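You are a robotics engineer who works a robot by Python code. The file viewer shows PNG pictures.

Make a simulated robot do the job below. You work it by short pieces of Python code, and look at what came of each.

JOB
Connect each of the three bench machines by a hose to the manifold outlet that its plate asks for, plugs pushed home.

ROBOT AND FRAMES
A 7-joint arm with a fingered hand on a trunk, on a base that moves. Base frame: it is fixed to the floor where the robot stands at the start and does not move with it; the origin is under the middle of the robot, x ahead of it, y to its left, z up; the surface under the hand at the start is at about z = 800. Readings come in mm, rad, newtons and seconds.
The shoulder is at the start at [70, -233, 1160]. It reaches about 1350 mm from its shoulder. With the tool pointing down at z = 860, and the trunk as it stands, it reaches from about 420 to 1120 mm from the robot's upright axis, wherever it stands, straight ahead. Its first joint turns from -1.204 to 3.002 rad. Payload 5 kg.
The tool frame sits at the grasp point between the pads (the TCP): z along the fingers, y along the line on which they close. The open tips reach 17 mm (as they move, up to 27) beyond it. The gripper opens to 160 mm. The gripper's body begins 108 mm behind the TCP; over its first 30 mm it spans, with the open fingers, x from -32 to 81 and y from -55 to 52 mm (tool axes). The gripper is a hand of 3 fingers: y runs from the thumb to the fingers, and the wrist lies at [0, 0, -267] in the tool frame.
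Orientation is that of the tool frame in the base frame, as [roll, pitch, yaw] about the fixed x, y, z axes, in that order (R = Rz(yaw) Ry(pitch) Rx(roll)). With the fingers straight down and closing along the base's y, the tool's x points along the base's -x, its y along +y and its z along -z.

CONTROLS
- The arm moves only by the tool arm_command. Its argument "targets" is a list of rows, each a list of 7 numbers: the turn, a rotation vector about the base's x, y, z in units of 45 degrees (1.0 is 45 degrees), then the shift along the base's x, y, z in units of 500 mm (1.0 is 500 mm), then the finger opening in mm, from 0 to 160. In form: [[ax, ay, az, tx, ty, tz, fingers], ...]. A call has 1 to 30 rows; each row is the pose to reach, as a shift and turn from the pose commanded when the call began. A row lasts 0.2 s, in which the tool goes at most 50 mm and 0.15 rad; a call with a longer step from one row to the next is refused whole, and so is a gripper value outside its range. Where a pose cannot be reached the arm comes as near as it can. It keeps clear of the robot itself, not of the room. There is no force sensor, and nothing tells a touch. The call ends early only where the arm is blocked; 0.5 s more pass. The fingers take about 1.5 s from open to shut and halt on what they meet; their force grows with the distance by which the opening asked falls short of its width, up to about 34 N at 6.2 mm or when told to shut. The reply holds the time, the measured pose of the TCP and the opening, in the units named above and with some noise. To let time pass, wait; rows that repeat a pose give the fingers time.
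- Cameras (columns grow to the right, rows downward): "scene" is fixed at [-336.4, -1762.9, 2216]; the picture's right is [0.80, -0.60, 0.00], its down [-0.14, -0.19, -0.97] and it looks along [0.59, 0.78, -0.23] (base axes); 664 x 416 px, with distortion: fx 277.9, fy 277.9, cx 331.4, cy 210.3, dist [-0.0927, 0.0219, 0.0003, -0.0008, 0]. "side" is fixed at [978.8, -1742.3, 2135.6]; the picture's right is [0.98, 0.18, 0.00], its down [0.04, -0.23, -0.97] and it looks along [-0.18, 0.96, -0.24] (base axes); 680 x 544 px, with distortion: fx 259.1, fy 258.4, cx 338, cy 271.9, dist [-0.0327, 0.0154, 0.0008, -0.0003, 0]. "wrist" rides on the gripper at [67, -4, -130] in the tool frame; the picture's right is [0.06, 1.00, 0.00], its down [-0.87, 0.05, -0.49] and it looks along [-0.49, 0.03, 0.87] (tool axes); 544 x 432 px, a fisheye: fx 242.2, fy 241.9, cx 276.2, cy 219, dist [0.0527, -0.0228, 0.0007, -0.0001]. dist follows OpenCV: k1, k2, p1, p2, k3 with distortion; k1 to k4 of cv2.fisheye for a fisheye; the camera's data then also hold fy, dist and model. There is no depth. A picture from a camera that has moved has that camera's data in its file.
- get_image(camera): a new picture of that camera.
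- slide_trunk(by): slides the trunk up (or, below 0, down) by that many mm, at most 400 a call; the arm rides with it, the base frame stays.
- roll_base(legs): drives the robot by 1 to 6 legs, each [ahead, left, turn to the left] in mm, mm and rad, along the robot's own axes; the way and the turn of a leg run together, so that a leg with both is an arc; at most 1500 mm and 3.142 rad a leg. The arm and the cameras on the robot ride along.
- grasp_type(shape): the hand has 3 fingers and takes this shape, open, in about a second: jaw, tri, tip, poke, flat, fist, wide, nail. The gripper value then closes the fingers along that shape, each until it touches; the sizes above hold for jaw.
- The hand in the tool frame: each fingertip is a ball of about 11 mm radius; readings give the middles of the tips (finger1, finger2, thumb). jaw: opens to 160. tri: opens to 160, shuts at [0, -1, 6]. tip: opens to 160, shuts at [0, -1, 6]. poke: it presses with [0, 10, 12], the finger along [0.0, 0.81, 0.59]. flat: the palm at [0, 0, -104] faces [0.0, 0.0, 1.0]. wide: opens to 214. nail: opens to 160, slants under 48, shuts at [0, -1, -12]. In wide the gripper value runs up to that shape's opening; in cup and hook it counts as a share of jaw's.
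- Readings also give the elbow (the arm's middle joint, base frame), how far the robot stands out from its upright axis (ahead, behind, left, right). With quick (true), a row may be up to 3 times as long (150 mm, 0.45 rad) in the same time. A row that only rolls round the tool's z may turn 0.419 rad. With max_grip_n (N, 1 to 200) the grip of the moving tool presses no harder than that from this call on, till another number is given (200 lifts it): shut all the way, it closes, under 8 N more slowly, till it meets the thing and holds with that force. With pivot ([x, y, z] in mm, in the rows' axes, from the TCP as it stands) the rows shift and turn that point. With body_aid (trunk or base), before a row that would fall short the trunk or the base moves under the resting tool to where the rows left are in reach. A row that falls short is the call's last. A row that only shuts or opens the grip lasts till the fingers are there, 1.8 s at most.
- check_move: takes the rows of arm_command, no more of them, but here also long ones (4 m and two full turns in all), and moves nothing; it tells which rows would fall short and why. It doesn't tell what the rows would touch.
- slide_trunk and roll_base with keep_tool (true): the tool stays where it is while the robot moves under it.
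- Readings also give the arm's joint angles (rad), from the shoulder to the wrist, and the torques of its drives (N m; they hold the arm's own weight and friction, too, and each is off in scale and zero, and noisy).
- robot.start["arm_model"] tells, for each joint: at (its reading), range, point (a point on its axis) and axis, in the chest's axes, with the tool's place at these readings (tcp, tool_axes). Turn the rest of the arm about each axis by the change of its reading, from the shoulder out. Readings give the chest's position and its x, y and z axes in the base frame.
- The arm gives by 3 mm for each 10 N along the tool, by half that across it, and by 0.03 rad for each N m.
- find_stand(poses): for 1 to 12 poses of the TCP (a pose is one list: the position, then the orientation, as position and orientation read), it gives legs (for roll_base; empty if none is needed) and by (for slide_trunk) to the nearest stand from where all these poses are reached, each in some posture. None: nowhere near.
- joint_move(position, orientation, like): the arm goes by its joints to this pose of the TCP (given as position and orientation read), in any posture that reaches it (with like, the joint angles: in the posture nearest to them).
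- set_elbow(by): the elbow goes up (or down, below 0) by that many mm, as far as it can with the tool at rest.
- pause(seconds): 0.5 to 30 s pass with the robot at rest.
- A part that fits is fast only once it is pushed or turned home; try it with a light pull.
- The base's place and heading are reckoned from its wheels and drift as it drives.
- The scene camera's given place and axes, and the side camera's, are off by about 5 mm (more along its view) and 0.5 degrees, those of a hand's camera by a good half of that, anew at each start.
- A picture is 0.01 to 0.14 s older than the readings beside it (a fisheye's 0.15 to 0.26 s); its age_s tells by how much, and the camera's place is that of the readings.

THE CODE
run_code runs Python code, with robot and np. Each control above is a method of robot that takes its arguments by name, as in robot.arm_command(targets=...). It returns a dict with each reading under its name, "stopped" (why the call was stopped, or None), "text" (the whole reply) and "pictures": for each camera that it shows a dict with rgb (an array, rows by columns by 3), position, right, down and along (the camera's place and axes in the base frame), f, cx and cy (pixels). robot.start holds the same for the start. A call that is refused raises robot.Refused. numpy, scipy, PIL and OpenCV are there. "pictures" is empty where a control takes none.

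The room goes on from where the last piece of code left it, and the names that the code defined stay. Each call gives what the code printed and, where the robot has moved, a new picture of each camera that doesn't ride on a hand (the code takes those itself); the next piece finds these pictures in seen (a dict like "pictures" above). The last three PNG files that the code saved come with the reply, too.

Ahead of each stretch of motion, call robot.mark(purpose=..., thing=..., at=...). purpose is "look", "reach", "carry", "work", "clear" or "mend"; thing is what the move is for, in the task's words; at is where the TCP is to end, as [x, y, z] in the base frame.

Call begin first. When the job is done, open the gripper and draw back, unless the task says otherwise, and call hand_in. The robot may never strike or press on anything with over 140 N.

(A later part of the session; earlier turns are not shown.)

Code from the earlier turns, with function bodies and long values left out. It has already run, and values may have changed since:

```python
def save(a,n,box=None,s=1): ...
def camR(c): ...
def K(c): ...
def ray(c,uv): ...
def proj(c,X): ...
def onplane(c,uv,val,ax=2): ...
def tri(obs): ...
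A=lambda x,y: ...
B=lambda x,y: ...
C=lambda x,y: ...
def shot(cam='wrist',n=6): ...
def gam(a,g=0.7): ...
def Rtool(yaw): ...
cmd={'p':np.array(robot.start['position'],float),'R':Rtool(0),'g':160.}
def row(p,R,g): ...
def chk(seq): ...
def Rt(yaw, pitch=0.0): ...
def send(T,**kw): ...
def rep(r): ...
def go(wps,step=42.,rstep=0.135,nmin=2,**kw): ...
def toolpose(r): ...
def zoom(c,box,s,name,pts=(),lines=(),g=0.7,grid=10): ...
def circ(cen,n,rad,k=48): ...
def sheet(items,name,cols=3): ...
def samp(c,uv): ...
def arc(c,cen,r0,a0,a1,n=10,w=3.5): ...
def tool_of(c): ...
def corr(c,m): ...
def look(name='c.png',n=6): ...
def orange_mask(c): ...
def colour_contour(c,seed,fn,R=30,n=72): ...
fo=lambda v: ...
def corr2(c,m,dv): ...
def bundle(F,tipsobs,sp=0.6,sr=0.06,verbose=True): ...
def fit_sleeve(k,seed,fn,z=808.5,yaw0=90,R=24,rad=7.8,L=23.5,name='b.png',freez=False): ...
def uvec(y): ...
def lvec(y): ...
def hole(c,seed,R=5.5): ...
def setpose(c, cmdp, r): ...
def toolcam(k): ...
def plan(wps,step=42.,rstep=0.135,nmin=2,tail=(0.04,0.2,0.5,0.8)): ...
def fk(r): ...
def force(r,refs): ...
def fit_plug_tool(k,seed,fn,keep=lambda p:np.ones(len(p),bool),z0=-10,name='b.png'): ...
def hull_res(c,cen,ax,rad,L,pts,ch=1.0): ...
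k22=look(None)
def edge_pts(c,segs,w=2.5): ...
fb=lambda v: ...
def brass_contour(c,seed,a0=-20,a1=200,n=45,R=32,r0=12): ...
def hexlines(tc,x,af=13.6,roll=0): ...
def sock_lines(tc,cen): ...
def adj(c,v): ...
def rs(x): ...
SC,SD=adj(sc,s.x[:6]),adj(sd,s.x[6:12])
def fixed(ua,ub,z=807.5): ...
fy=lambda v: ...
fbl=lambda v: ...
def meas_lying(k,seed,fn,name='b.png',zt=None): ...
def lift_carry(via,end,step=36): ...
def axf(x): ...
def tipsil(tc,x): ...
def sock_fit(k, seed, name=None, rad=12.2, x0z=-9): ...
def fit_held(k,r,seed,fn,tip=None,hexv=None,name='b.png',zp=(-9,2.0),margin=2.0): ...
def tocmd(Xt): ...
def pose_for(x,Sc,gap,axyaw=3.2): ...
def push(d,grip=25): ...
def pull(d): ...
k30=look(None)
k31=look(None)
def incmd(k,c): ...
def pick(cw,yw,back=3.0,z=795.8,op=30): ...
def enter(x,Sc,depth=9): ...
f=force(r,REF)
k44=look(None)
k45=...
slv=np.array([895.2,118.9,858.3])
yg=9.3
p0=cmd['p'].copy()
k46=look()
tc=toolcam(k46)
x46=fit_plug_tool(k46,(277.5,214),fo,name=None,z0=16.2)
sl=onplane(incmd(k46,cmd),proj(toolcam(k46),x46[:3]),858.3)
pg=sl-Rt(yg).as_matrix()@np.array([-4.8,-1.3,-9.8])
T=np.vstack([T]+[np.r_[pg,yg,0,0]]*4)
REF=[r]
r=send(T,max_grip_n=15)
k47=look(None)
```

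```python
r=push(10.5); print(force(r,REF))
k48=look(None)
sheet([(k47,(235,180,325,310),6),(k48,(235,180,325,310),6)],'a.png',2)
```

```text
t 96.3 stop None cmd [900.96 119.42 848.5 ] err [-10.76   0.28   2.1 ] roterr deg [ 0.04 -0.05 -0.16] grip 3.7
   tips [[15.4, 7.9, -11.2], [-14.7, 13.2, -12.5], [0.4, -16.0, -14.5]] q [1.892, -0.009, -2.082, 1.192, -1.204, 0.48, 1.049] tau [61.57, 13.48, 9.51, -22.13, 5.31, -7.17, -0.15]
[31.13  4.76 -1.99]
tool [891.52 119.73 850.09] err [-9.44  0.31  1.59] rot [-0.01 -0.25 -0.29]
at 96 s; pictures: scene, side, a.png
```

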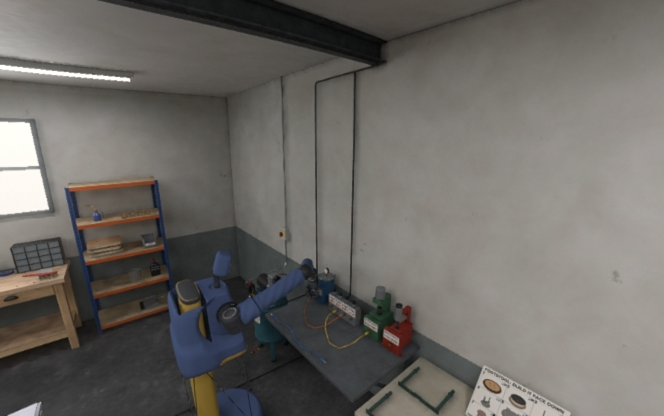

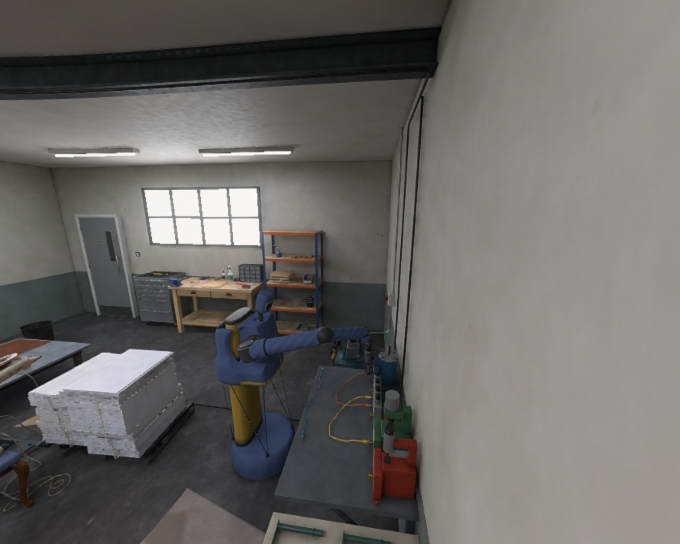

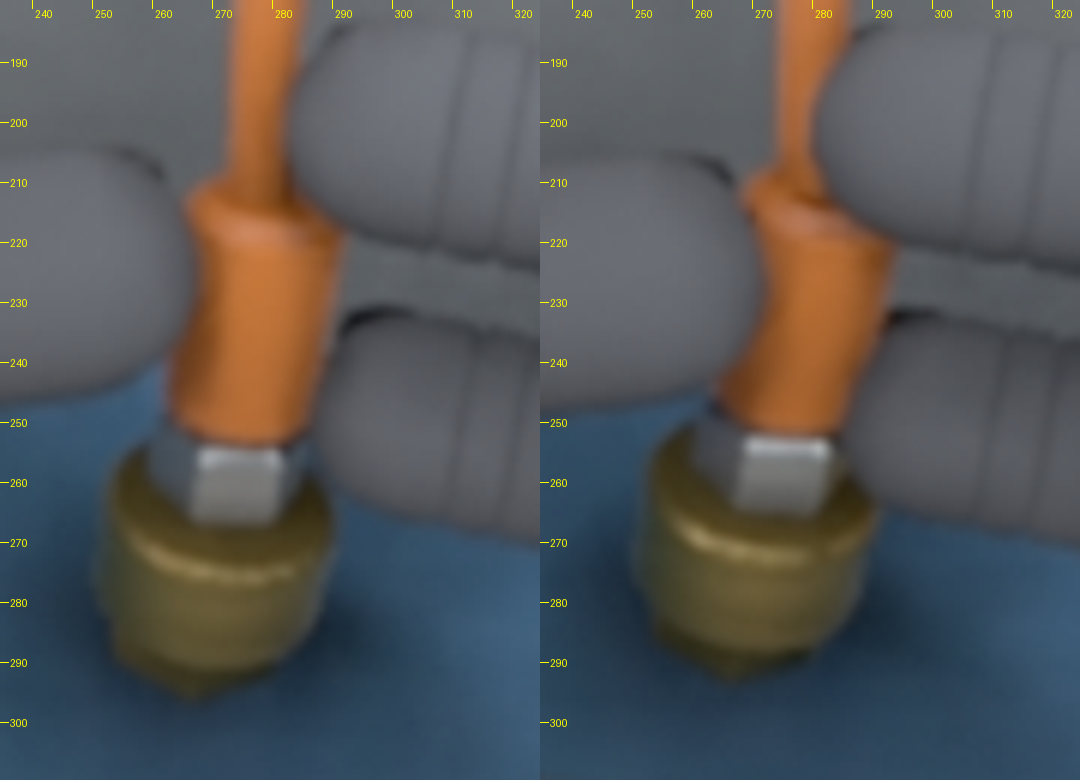

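```python
r=pull(13.3); f=force(r,REF); print(f)
k49=look(None)
sheet([(k48,(245,225,305,300),8),(k49,(245,225,305,300),8),(k30,(245,225,305,300),8)],'a.png',3)
```

```text
t 97.4 stop None cmd [887.68 118.68 848.5 ] err [1.12 0.12 1.9 ] roterr deg [ 0.07  0.13 -0.33] grip 3.5
   tips [[15.4, 7.9, -11.2], [-14.7, 13.2, -12.5], [0.4, -16.0, -14.5]] q [1.904, 0.0, -2.086, 1.218, -1.194, 0.48, 1.068] tau [50.26, 2.13, 12.04, -4.47, -1.68, 2.15, 0.14]
[-10.51  -2.18  -0.19]
tool [890.92 118.34 849.95] err [ 3.24 -0.34  1.45] rot [-0.02 -0.05 -0.17]
at 97 s; pictures: scene, side, a.png
```

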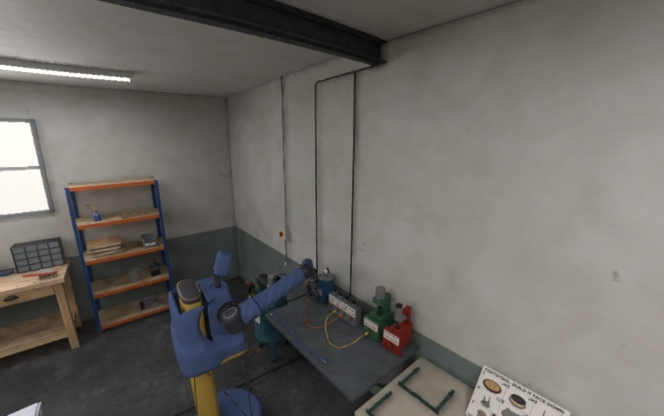

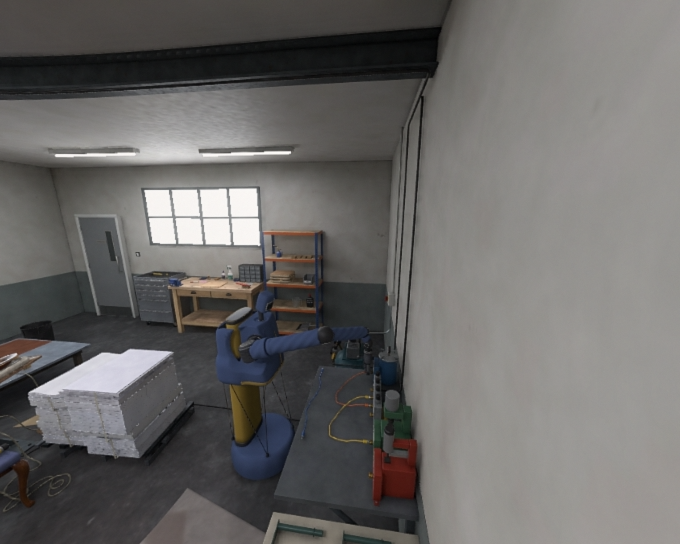

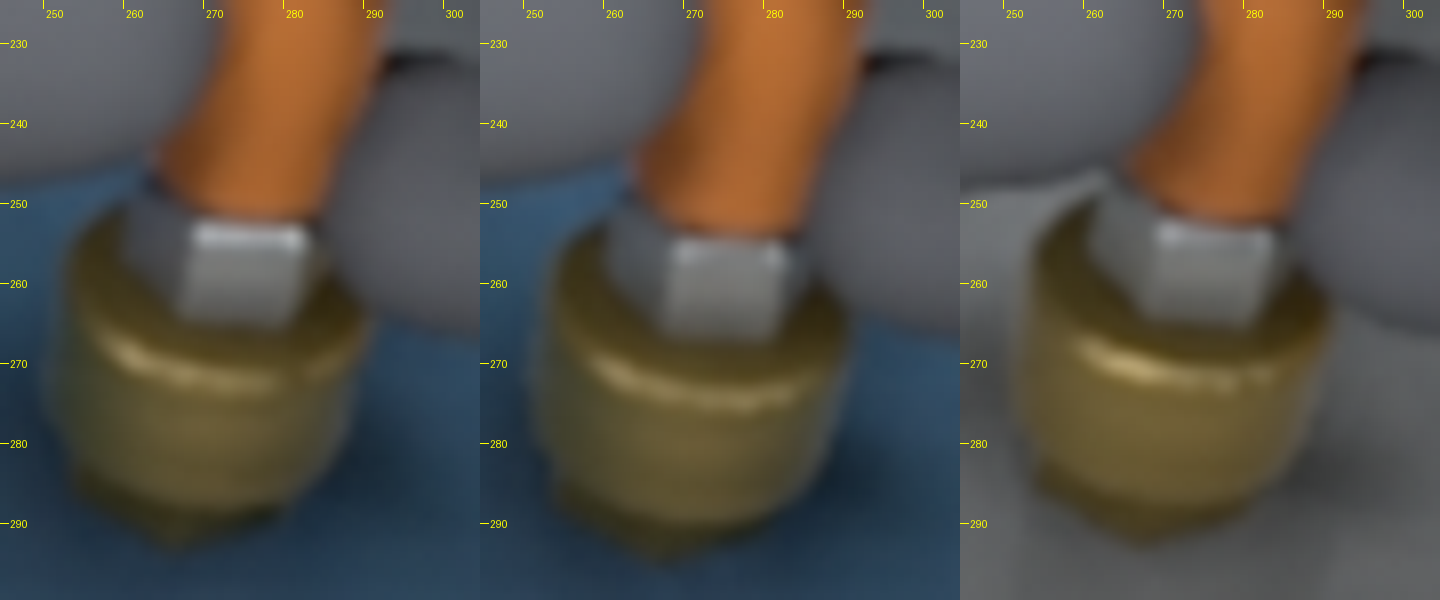

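```python
robot.mark(purpose='clear',thing='orange hose plug in the glue pot',at=[882,119,880])
p=cmd['p']+uvec(3.2)*3
r=send([np.r_[p,cmd['yaw'],30,0]]*3,max_grip_n=10); k50=look(None)
sheet([(k22,(245,225,305,305),8),(k50,(245,225,305,305),8),(k31,(245,225,305,305),8)],'a.png',3)
d1=shot('side',6); zoom(d1,(290,355,385,450),10,'b.png')
```

```text
t 98.5 stop None cmd [890.68 118.85 848.5 ] err [-2.58  0.75  0.8 ] roterr deg [ 0.07  0.13 -0.21] grip 28.8
   tips [[15.2, 25.8, -11.3], [-15.0, 25.6, -10.9], [-0.2, -27.3, -12.7]] q [1.902, -0.002, -2.087, 1.215, -1.194, 0.482, 1.065] tau [53.77, 7.05, 10.53, -8.95, 0.6, -0.46, -0.05]
tool [889.66 118.45 849.13] err [-1.01 -0.4   0.63] rot [ 0.05 -0.02 -0.21]
at 98 s; pictures: scene, side, a.png, b.png
```

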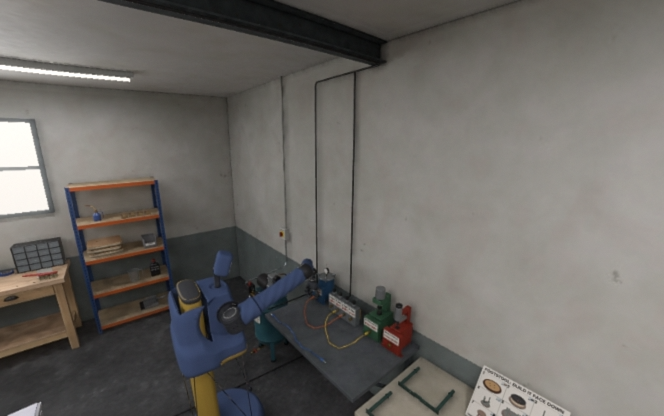

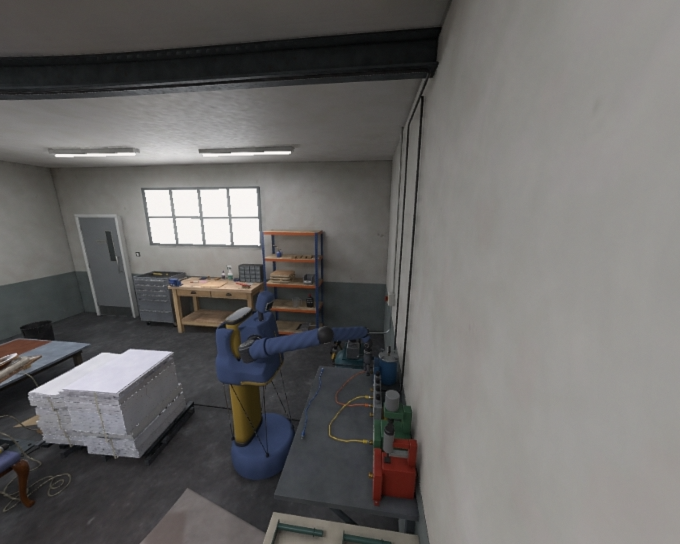

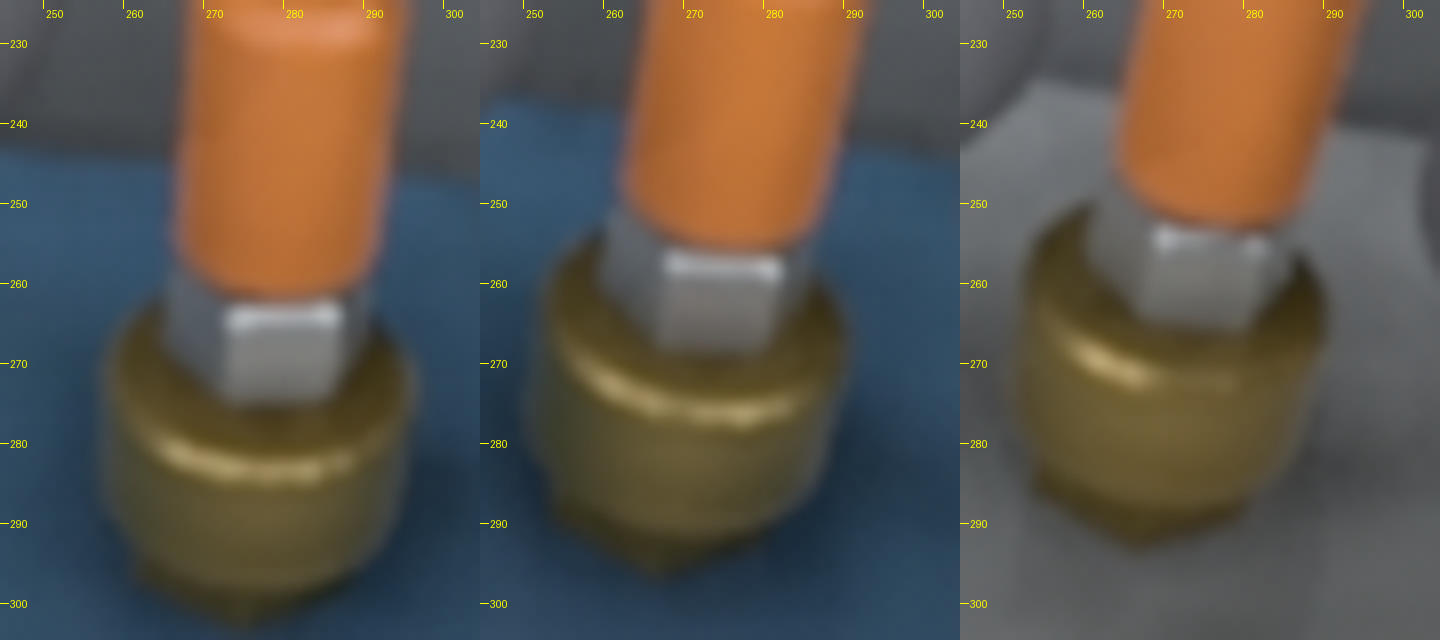

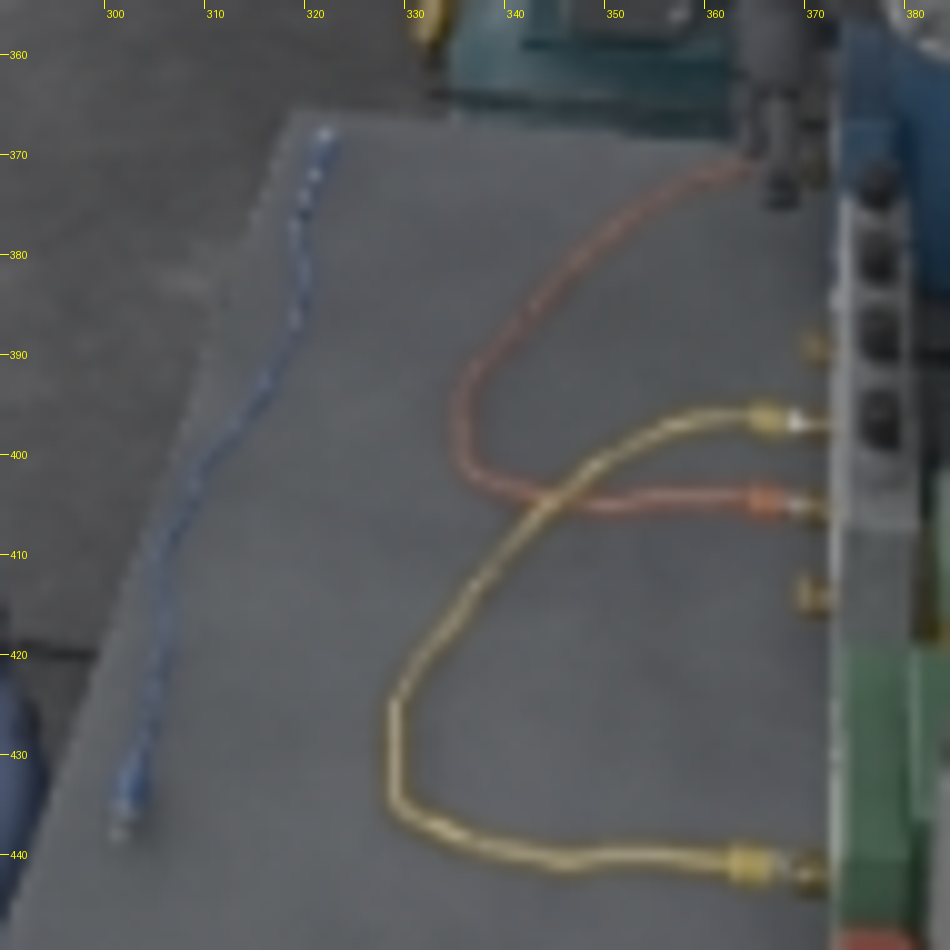

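```python
robot.mark(purpose='reach',thing='left plug of the blue hose',at=[510,143,799])
p0=cmd['p'].copy()
r=go([(p0+[-8,0,30],cmd['yaw'],30),(p0+[-80,3,52],22,30),((550,140,858),86,30),((510,143,828),93.5,30)],step=44)
free_r=r
k51=look()
```

```text
t 102.0 stop None cmd [510. 143. 828.] err [-1.6  1.1  2. ] roterr deg [ 0.12 -0.14 -0.3 ] grip 29.8
   tips [[15.2, 25.8, -11.3], [-14.6, 24.5, -10.6], [-0.2, -27.3, -12.7]] q [2.049, 0.038, -1.976, 2.131, -1.004, 0.209, 0.426] tau [39.32, 6.23, 11.44, -5.85, 0.59, -0.03, 0.17]
tool [508.43 144.08 830.49] err [-1.57  1.08  2.49] rot [ 0.19 -0.17 -0.2 ]
at 102 s; pictures: scene, side, c.png
```

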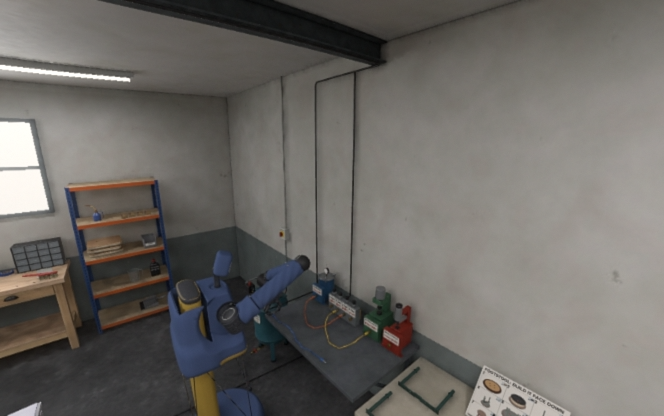

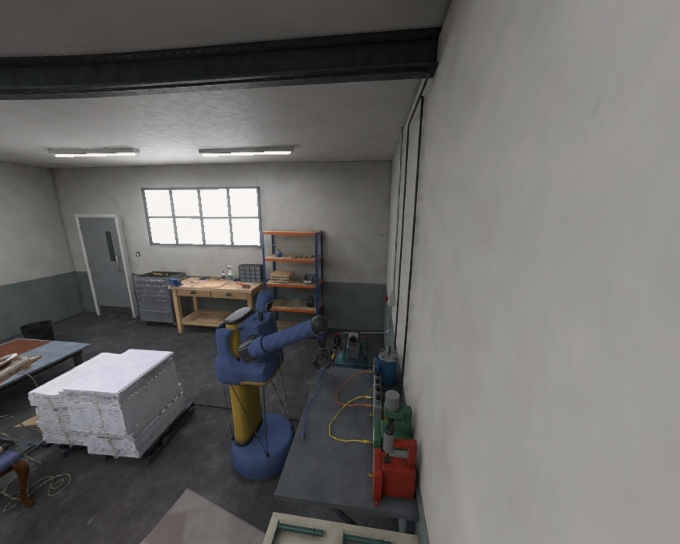

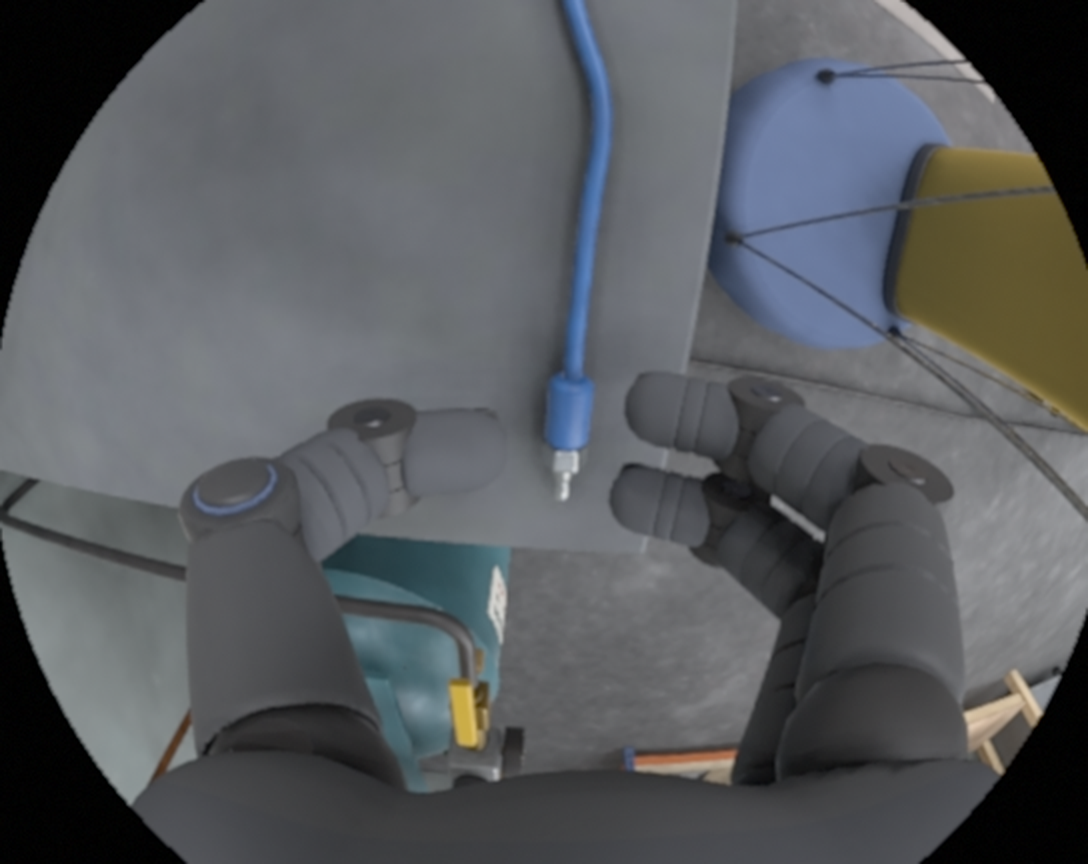

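```python
cw,yw=meas_lying(k51,(284.5,206),fbl)
print('yellow path',onplane(SD,np.array([(344,404.5),(339,411),(334,418),(329.3,425)]),806))
assert abs(yw-cmd['yaw'])<10 and np.linalg.norm((cw-cmd['p'])[:2])<15
r=pick(cw,yw,back=3.3,op=28,z=795.3); print(force(r,[free_r]))
k52=look(None); zoom(k52,(200,170,370,290),6,'a.png')
```

```text
in tool [-2.76  2.33 20.7 ] dyaw 0.0005214162323155174 r 7.490401306075427 L 23.927637069689702 res 0.1161761501105355 -> cmd frame [507.5  145.61 807.3 ] 93.5005214162323
yellow path [[ 756.37 -215.65  806.  ]
 [ 732.33 -282.12  806.  ]
 [ 710.61 -348.64  806.  ]
 [ 692.19 -410.5   806.  ]]
t 104.3 stop None cmd [506.41 142.24 795.3 ] err [-2.51  0.76  2.4 ] roterr deg [ 0.18 -0.14 -0.3 ] grip 12.3
   tips [[15.2, 12.8, -12.1], [-14.7, 15.2, -12.1], [-0.1, -21.5, -14.5]] q [2.011, 0.021, -2.011, 2.129, -0.986, 0.157, 0.429] tau [37.81, 5.17, 11.09, -3.64, 0.2, -0.28, 0.11]
[ 0.77 -0.65 -3.38]
tool [504.82 142.33 799.57] err [-1.58  0.09  4.27] rot [ 0.25 -0.15 -0.23]
at 104 s; pictures: scene, side, b.png, a.png
```

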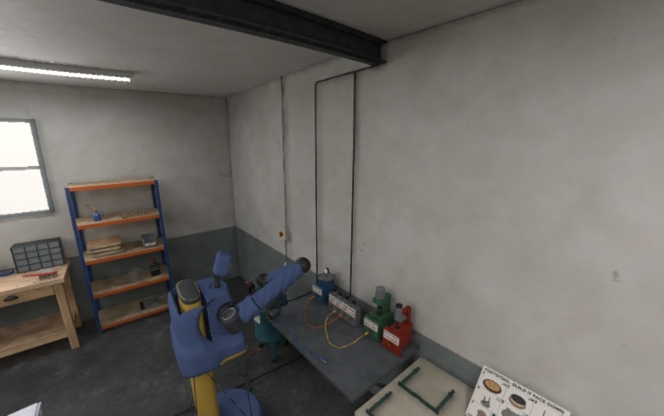

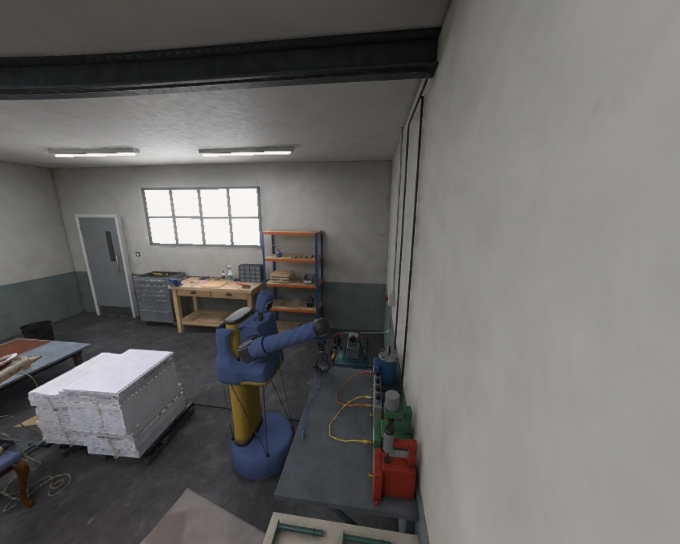

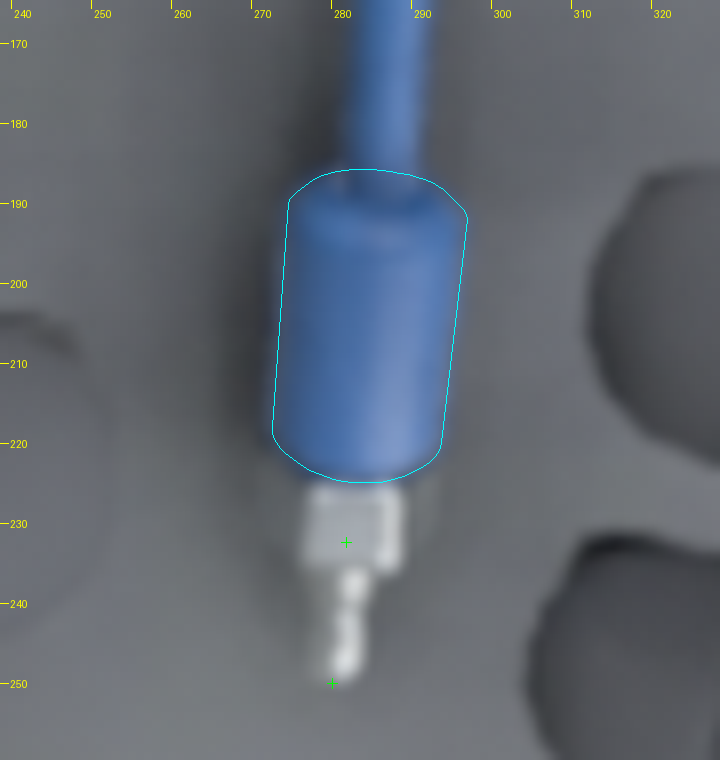

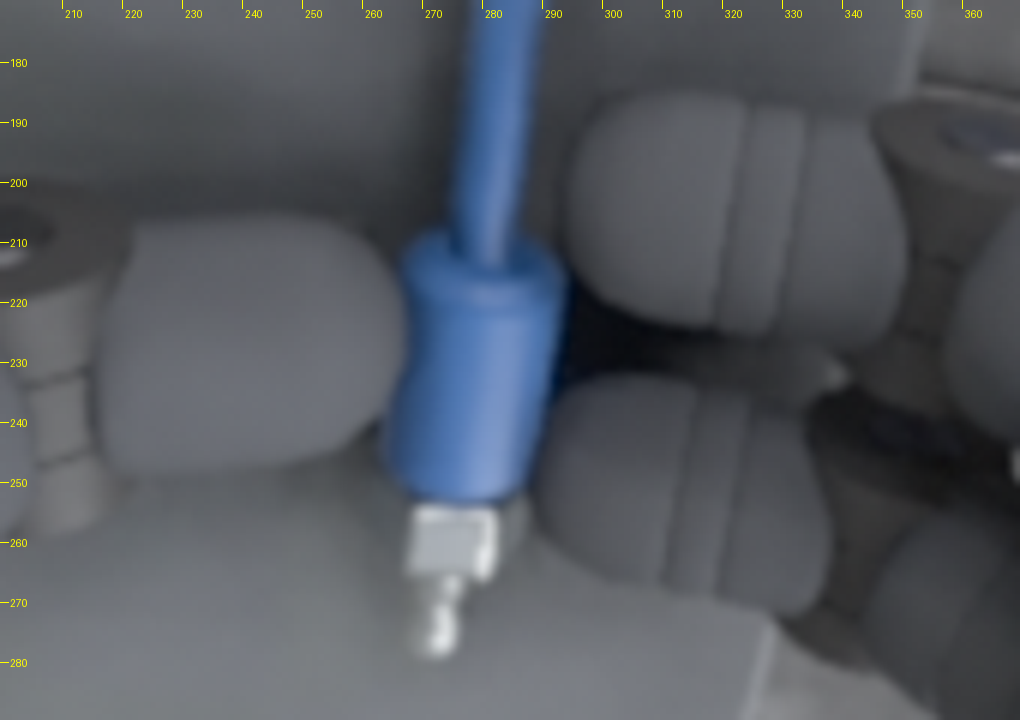

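```python
S4=np.array([941.5,-335.2,858.2]); xn=np.array([-4.6,-1.8,-8.0,np.radians(-6.5),0])
pre,yp=pose_for(xn,S4,20,3.0); print(pre,yp)
robot.mark(purpose='carry',thing='blue hose plug to the manifold outlet 6 bar OILED',at=[float(v) for v in pre])
r=lift_carry([((545,122,848),76,0),((665,-30,880),25,0),((735,-250,886),10,0),(pre-uvec(3)*62+[0,4,14],yp,0)],(pre,yp,0),step=40)
rA=robot.pause(seconds=0.5); rep(rA)
k53=look()
zoom(k53,(220,180,350,335),7,'a.png')
```

```text
[ 879.24 -337.19  850.2 ] 9.5
t 110.0 stop None cmd [ 879.24 -337.19  850.2 ] err [-1.84  0.69 -0.1 ] roterr deg [-0.02 -0.06  0.22] grip 5.6
   tips [[14.8, 10.0, -11.5], [-15.3, 12.8, -10.8], [-0.7, -18.4, -13.0]] q [2.007, 0.623, -2.229, 1.492, -1.206, 0.37, 0.653] tau [50.33, -6.14, 14.67, -5.66, 0.21, -0.23, 0.17]
t 110.5 stop None cmd [ 879.24 -337.19  850.2 ] err [-1.74  0.79  0.  ] roterr deg [-0.   -0.18  0.22] grip 5.6
   tips [[14.8, 10.0, -11.5], [-15.3, 12.8, -10.8], [-0.7, -18.4, -13.0]] q [2.007, 0.623, -2.229, 1.492, -1.206, 0.368, 0.654] tau [48.99, -7.16, 15.03, -5.59, 0.51, -0.01, 0.09]
tool [ 877.61 -336.99  851.92] err [-1.63  0.2   1.72] rot [-0.24 -0.24  0.21]
at 110 s; pictures: scene, side, c.png, a.png
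```

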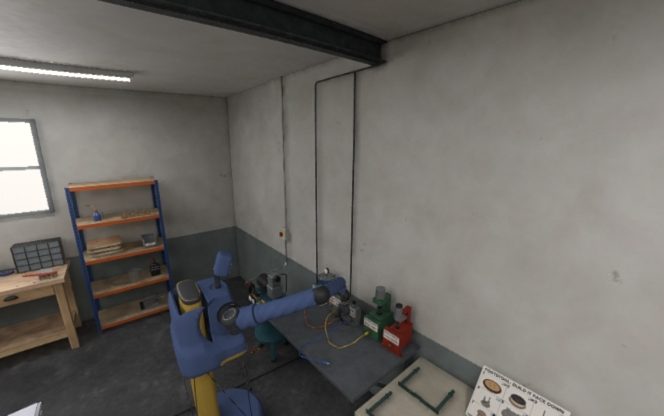

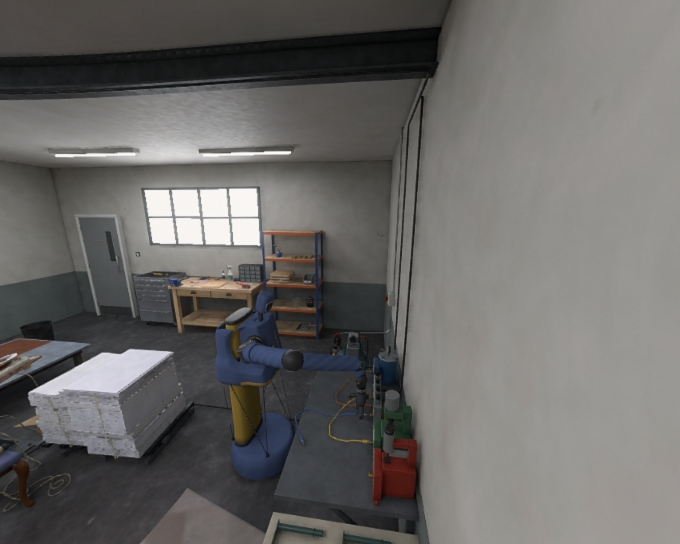

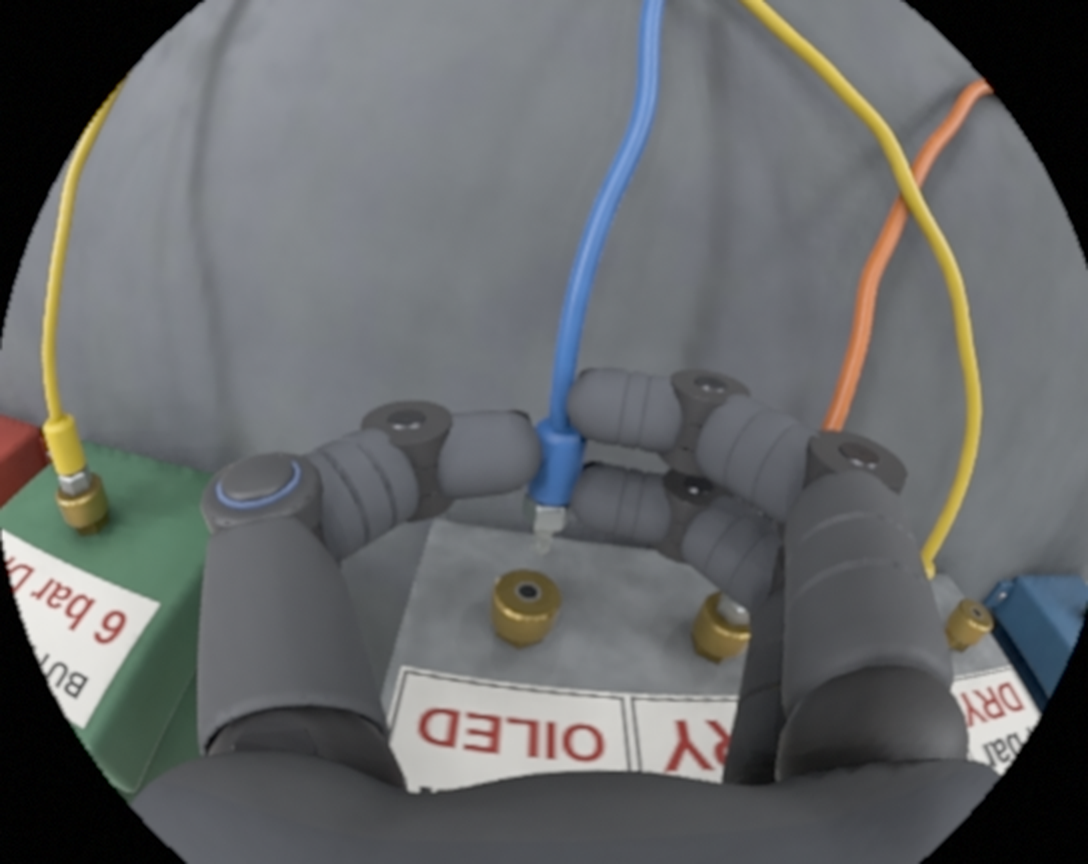

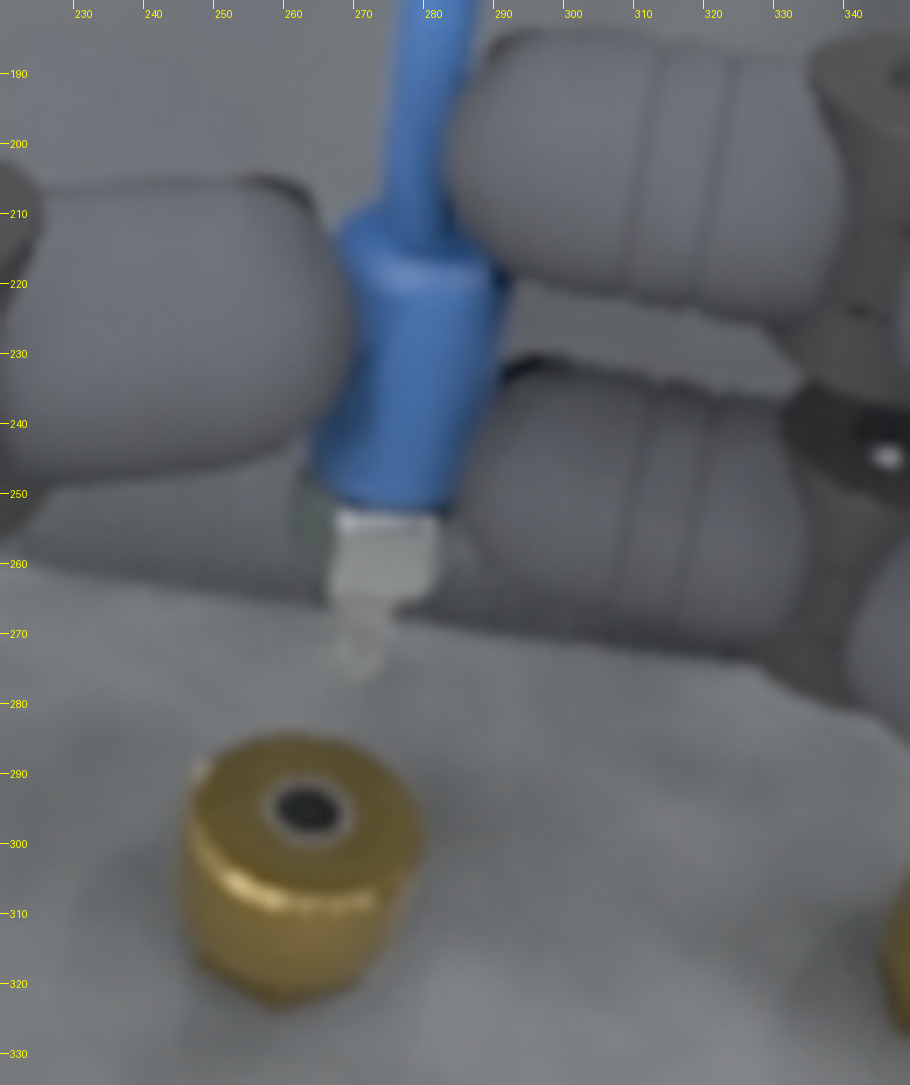

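```python
x53=fit_held(k53,rA,(278,232),fbl,(270.4,277.4),265.2,zp=(-8.3,1.5),margin=3.5)
h,X,rad=sock_fit(k53,(263.5,295.2),x0z=cmd['p'][2]-858.2)
S4=tocmd(X); print(S4)
p,yw=pose_for(x53,S4,5,3.0); print(p-cmd['p'],yw)
s1=shot('scene',6); d1=shot('side',6)
sheet([(d1,(285,385,365,455),8),(s1,(280,310,360,380),8)],'a.png',2)
```

```text
sleeve centre [-5.58 -2.24 -7.68] yaw -3.5822808616632758 nose up -2.2066309167915845 tip [-42.98  -4.58  -6.24] res 0.2 [ 0.19 -0.16  1.19]
hole [263.64 295.35] at z -8.0 [-61.3   -8.27  -8.  ] radius there [12.1  -0.52 -0.39] res 0.26
[ 941.07 -335.23  858.2 ]
[13.61  1.32  1.76] 6.582280861663276
at 110 s; pictures: b.png, a.png
```

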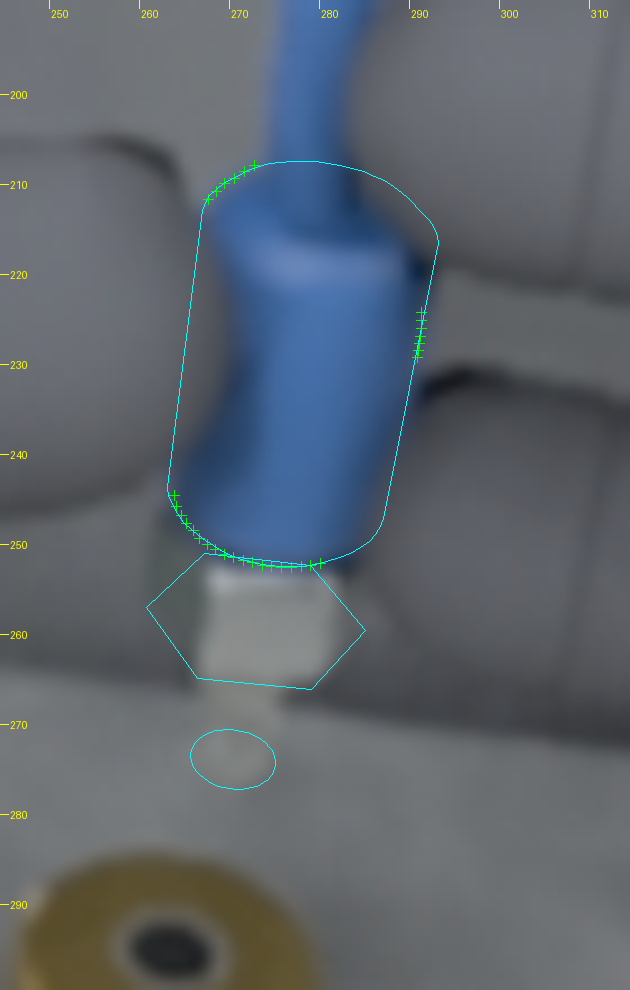

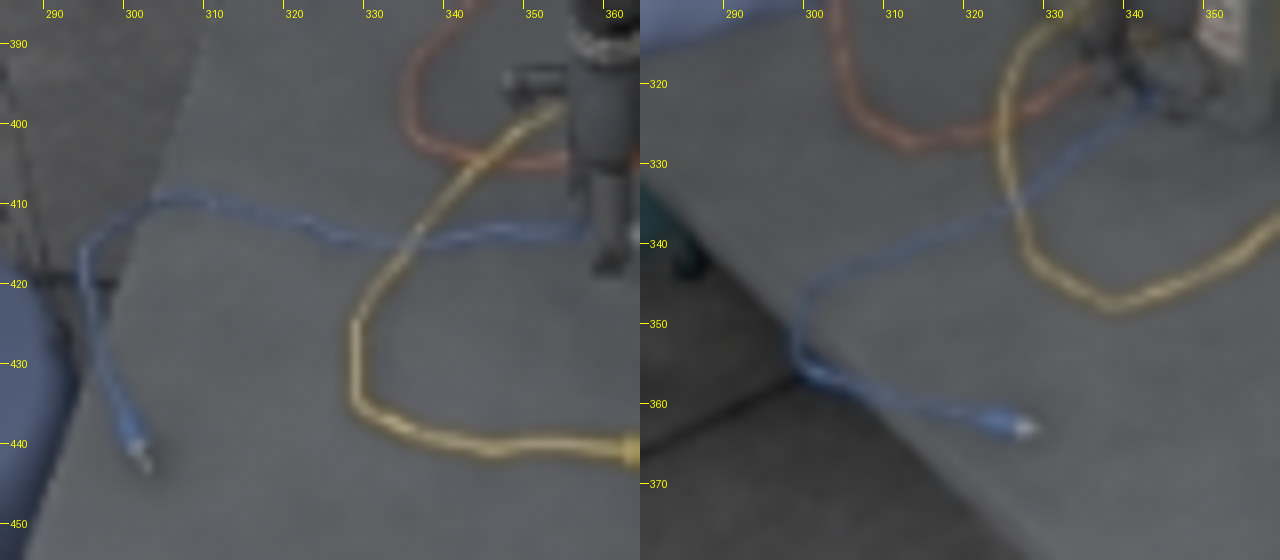

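```python
p[2]-=0.4
robot.mark(purpose='work',thing='blue hose plug into the outlet 6 bar OILED',at=[float(v) for v in p+uvec(3)*20])
r0=go([(p,yw,0)],step=10)
rA=robot.pause(seconds=0.5); REF=[r0,rA]
k54=look(None)
zoom(k54,(235,190,315,315),8,'a.png')
h,X,_=sock_fit(k54,proj(toolcam(k54),(S4-cmd['p'])@cmd['R'].as_matrix()),x0z=cmd['p'][2]-S4[2]); print(tocmd(X))
```

```text
t 111.2 stop None cmd [ 892.86 -335.87  851.56] err [-2.46  1.67  0.64] roterr deg [0.03 0.   0.21] grip 5.6
   tips [[14.8, 10.0, -11.5], [-15.3, 12.8, -10.8], [-0.7, -18.4, -13.0]] q [1.993, 0.604, -2.22, 1.445, -1.216, 0.386, 0.679] tau [51.63, -5.43, 15.43, -6.27, 0.48, -0.36, 0.03]
tool [ 890.63 -336.34  852.82] err [-2.23 -0.47  1.26] rot [-0.03 -0.02  0.14]
hole [269.41 281.04] at z -6.636198328580349 [-47.9   -4.85  -6.64] radius there [12.01 -0.32 -0.27] res 0.5
[ 941.   -335.19  858.2 ]
at 112 s; pictures: scene, side, a.png
```

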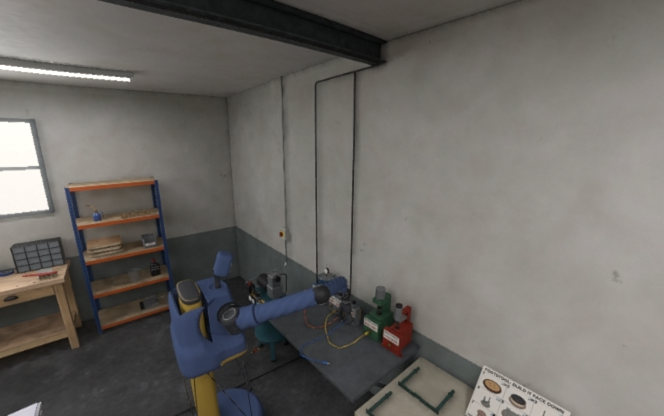

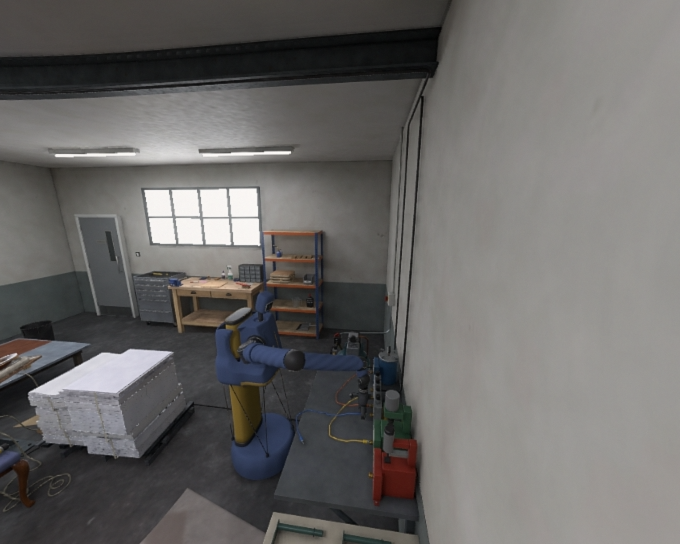

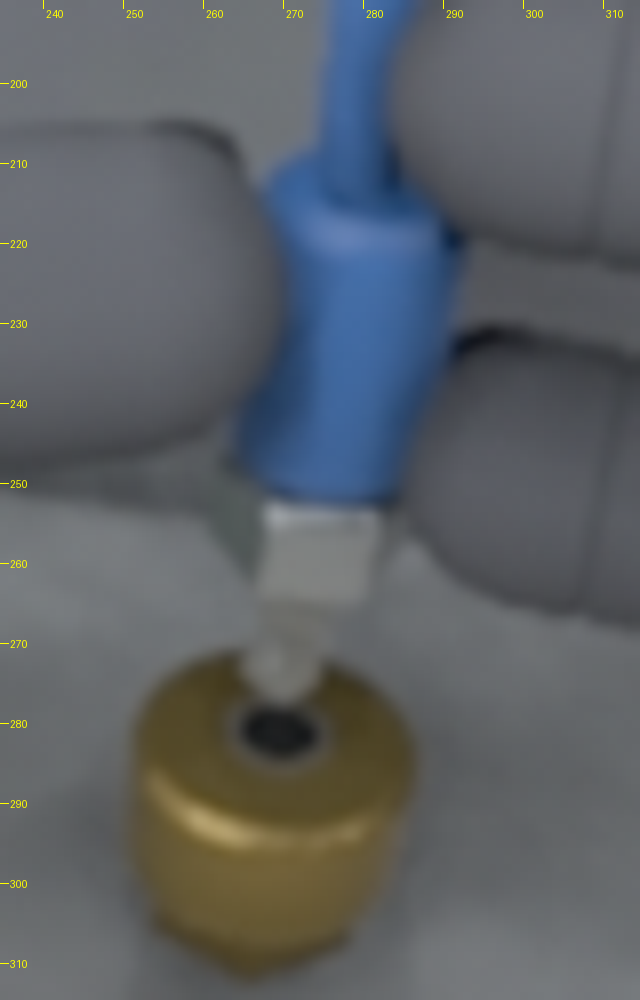

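```python
x54=fit_held(k54,rA,(278,232),fbl,(269.8,277.4),265.2,zp=(-8.0,1.5),margin=3.5,name=None)
S4=tocmd(X)+[0,0,-0.4]
r=enter(x54,S4); f=force(r,REF); print(f)
k55=look(None); k56=k55
if f[0]<8 and r['position'][0]-cmd['p'][0]>-5:
    r=push(15.5); print(force(r,REF)); k56=look(None)
sheet([(k55,(235,180,325,310),6),(k56,(235,180,325,310),6)],'a.png',2)
```

```text
sleeve centre [-5.27 -2.17 -7.98] yaw -4.334856128931487 nose up -2.016373823029832 tip [-42.64  -5.    -6.66] res 0.24 [ 0.25 -0.08  0.97]
t 113.1 stop None cmd [ 907.05 -334.63  851.14] err [-2.95 -0.27 -0.64] roterr deg [-0.02 -0.12  0.21] grip 5.5
   tips [[14.8, 10.0, -11.5], [-15.3, 12.8, -10.8], [-0.7, -18.4, -13.0]] q [1.981, 0.583, -2.22, 1.401, -1.216, 0.396, 0.66] tau [51.08, -6.38, 13.05, -8.42, 1.69, -0.96, 0.08]
[ 4.65  0.12 -3.31]
tool [ 905.05 -335.63  852.15] err [-2.01 -1.    1.  ] rot [-0.05 -0.13  0.28]
t 114.5 stop None cmd [ 922.53 -333.76  851.14] err [-10.83  -0.24  -0.14] roterr deg [-0.13 -0.19  0.27] grip 4.5
   tips [[14.9, 8.8, -12.6], [-14.5, 12.4, -11.9], [-0.9, -16.2, -14.1]] q [1.969, 0.567, -2.22, 1.365, -1.216, 0.405, 0.642] tau [57.91, -9.47, 18.49, -18.72, 7.73, -4.76, 0.36]
[28.3   1.58 -2.76]
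tool [ 912.52 -335.85  851.08] err [-10.01  -2.09  -0.06] rot [-0.08 -0.26  0.32]
at 115 s; pictures: scene, side, a.png
```

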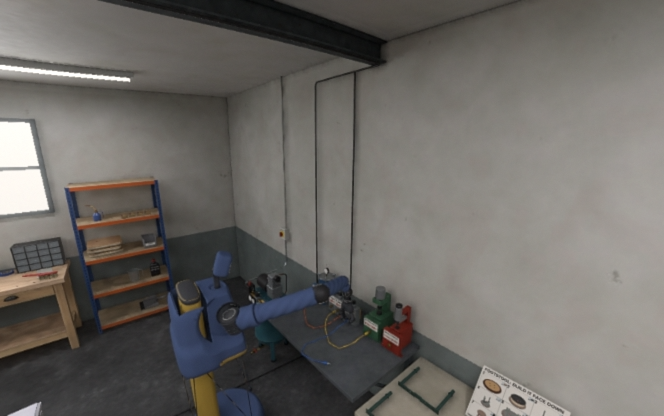

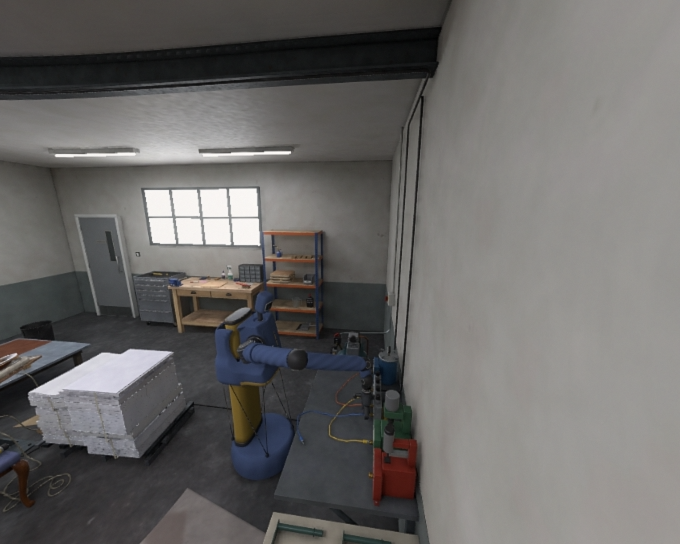

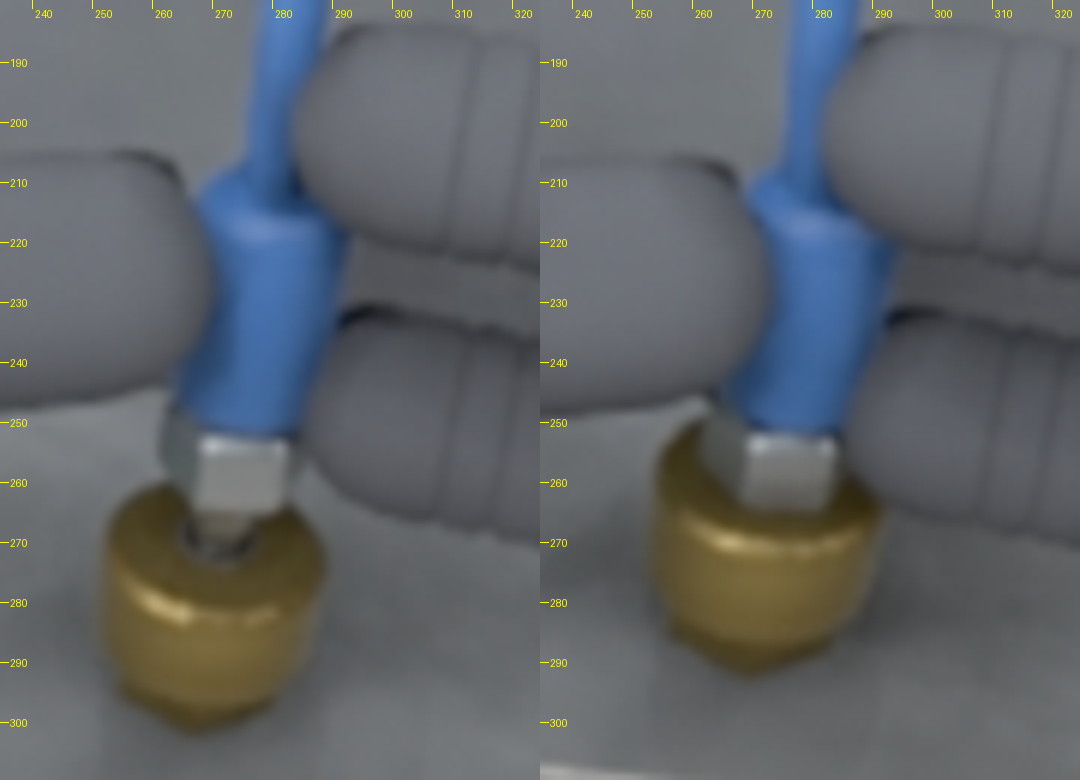

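```python
r=pull(12.8); f=force(r,REF); print(f)
k57=look(None); k58=k57
if f[0]<-7:
    robot.mark(purpose='clear',thing='blue hose plug in the outlet 6 bar OILED',at=[905,-335,885])
    p=cmd['p']+uvec(3.2)*(-f[0]/3.6)
    r=send([np.r_[p,cmd['yaw'],25,0]]*2,max_grip_n=10); k58=look(None)
sheet([(k57,(235,180,325,310),6),(k58,(235,180,325,310),6)],'a.png',2)
s1=shot('scene',6); d1=shot('side',6)
sheet([(d1,(285,415,320,450),16),(s1,(303,345,338,380),16)],'b.png',2)
```

```text
t 115.6 stop None cmd [ 909.75 -334.48  851.14] err [ 1.55 -0.62  1.26] roterr deg [-0.08 -0.12  0.27] grip 4.1
   tips [[14.9, 8.8, -12.6], [-14.5, 12.4, -11.9], [-0.9, -16.2, -14.1]] q [1.976, 0.578, -2.215, 1.384, -1.222, 0.398, 0.649] tau [50.43, -6.78, 14.29, -4.41, -0.93, 1.51, 0.12]
[-7.9   1.65  1.01]
tool [ 912.35 -334.13  851.39] err [2.6  0.35 0.25] rot [-0.1  -0.1   0.38]
t 116.5 stop None cmd [ 911.94 -334.36  851.14] err [-3.44  0.86  0.86] roterr deg [0.03 0.   0.27] grip 23.4
   tips [[15.2, 24.6, -12.0], [-14.3, 24.0, -11.6], [0.1, -25.0, -13.4]] q [1.974, 0.576, -2.215, 1.381, -1.223, 0.401, 0.648] tau [49.7, -6.76, 11.42, -9.19, 0.46, -0.13, 0.14]
tool [ 910.27 -334.79  851.17] err [-1.67 -0.44  0.03] rot [0.05 0.03 0.3 ]
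at 116 s; pictures: scene, side, a.png, b.png
```

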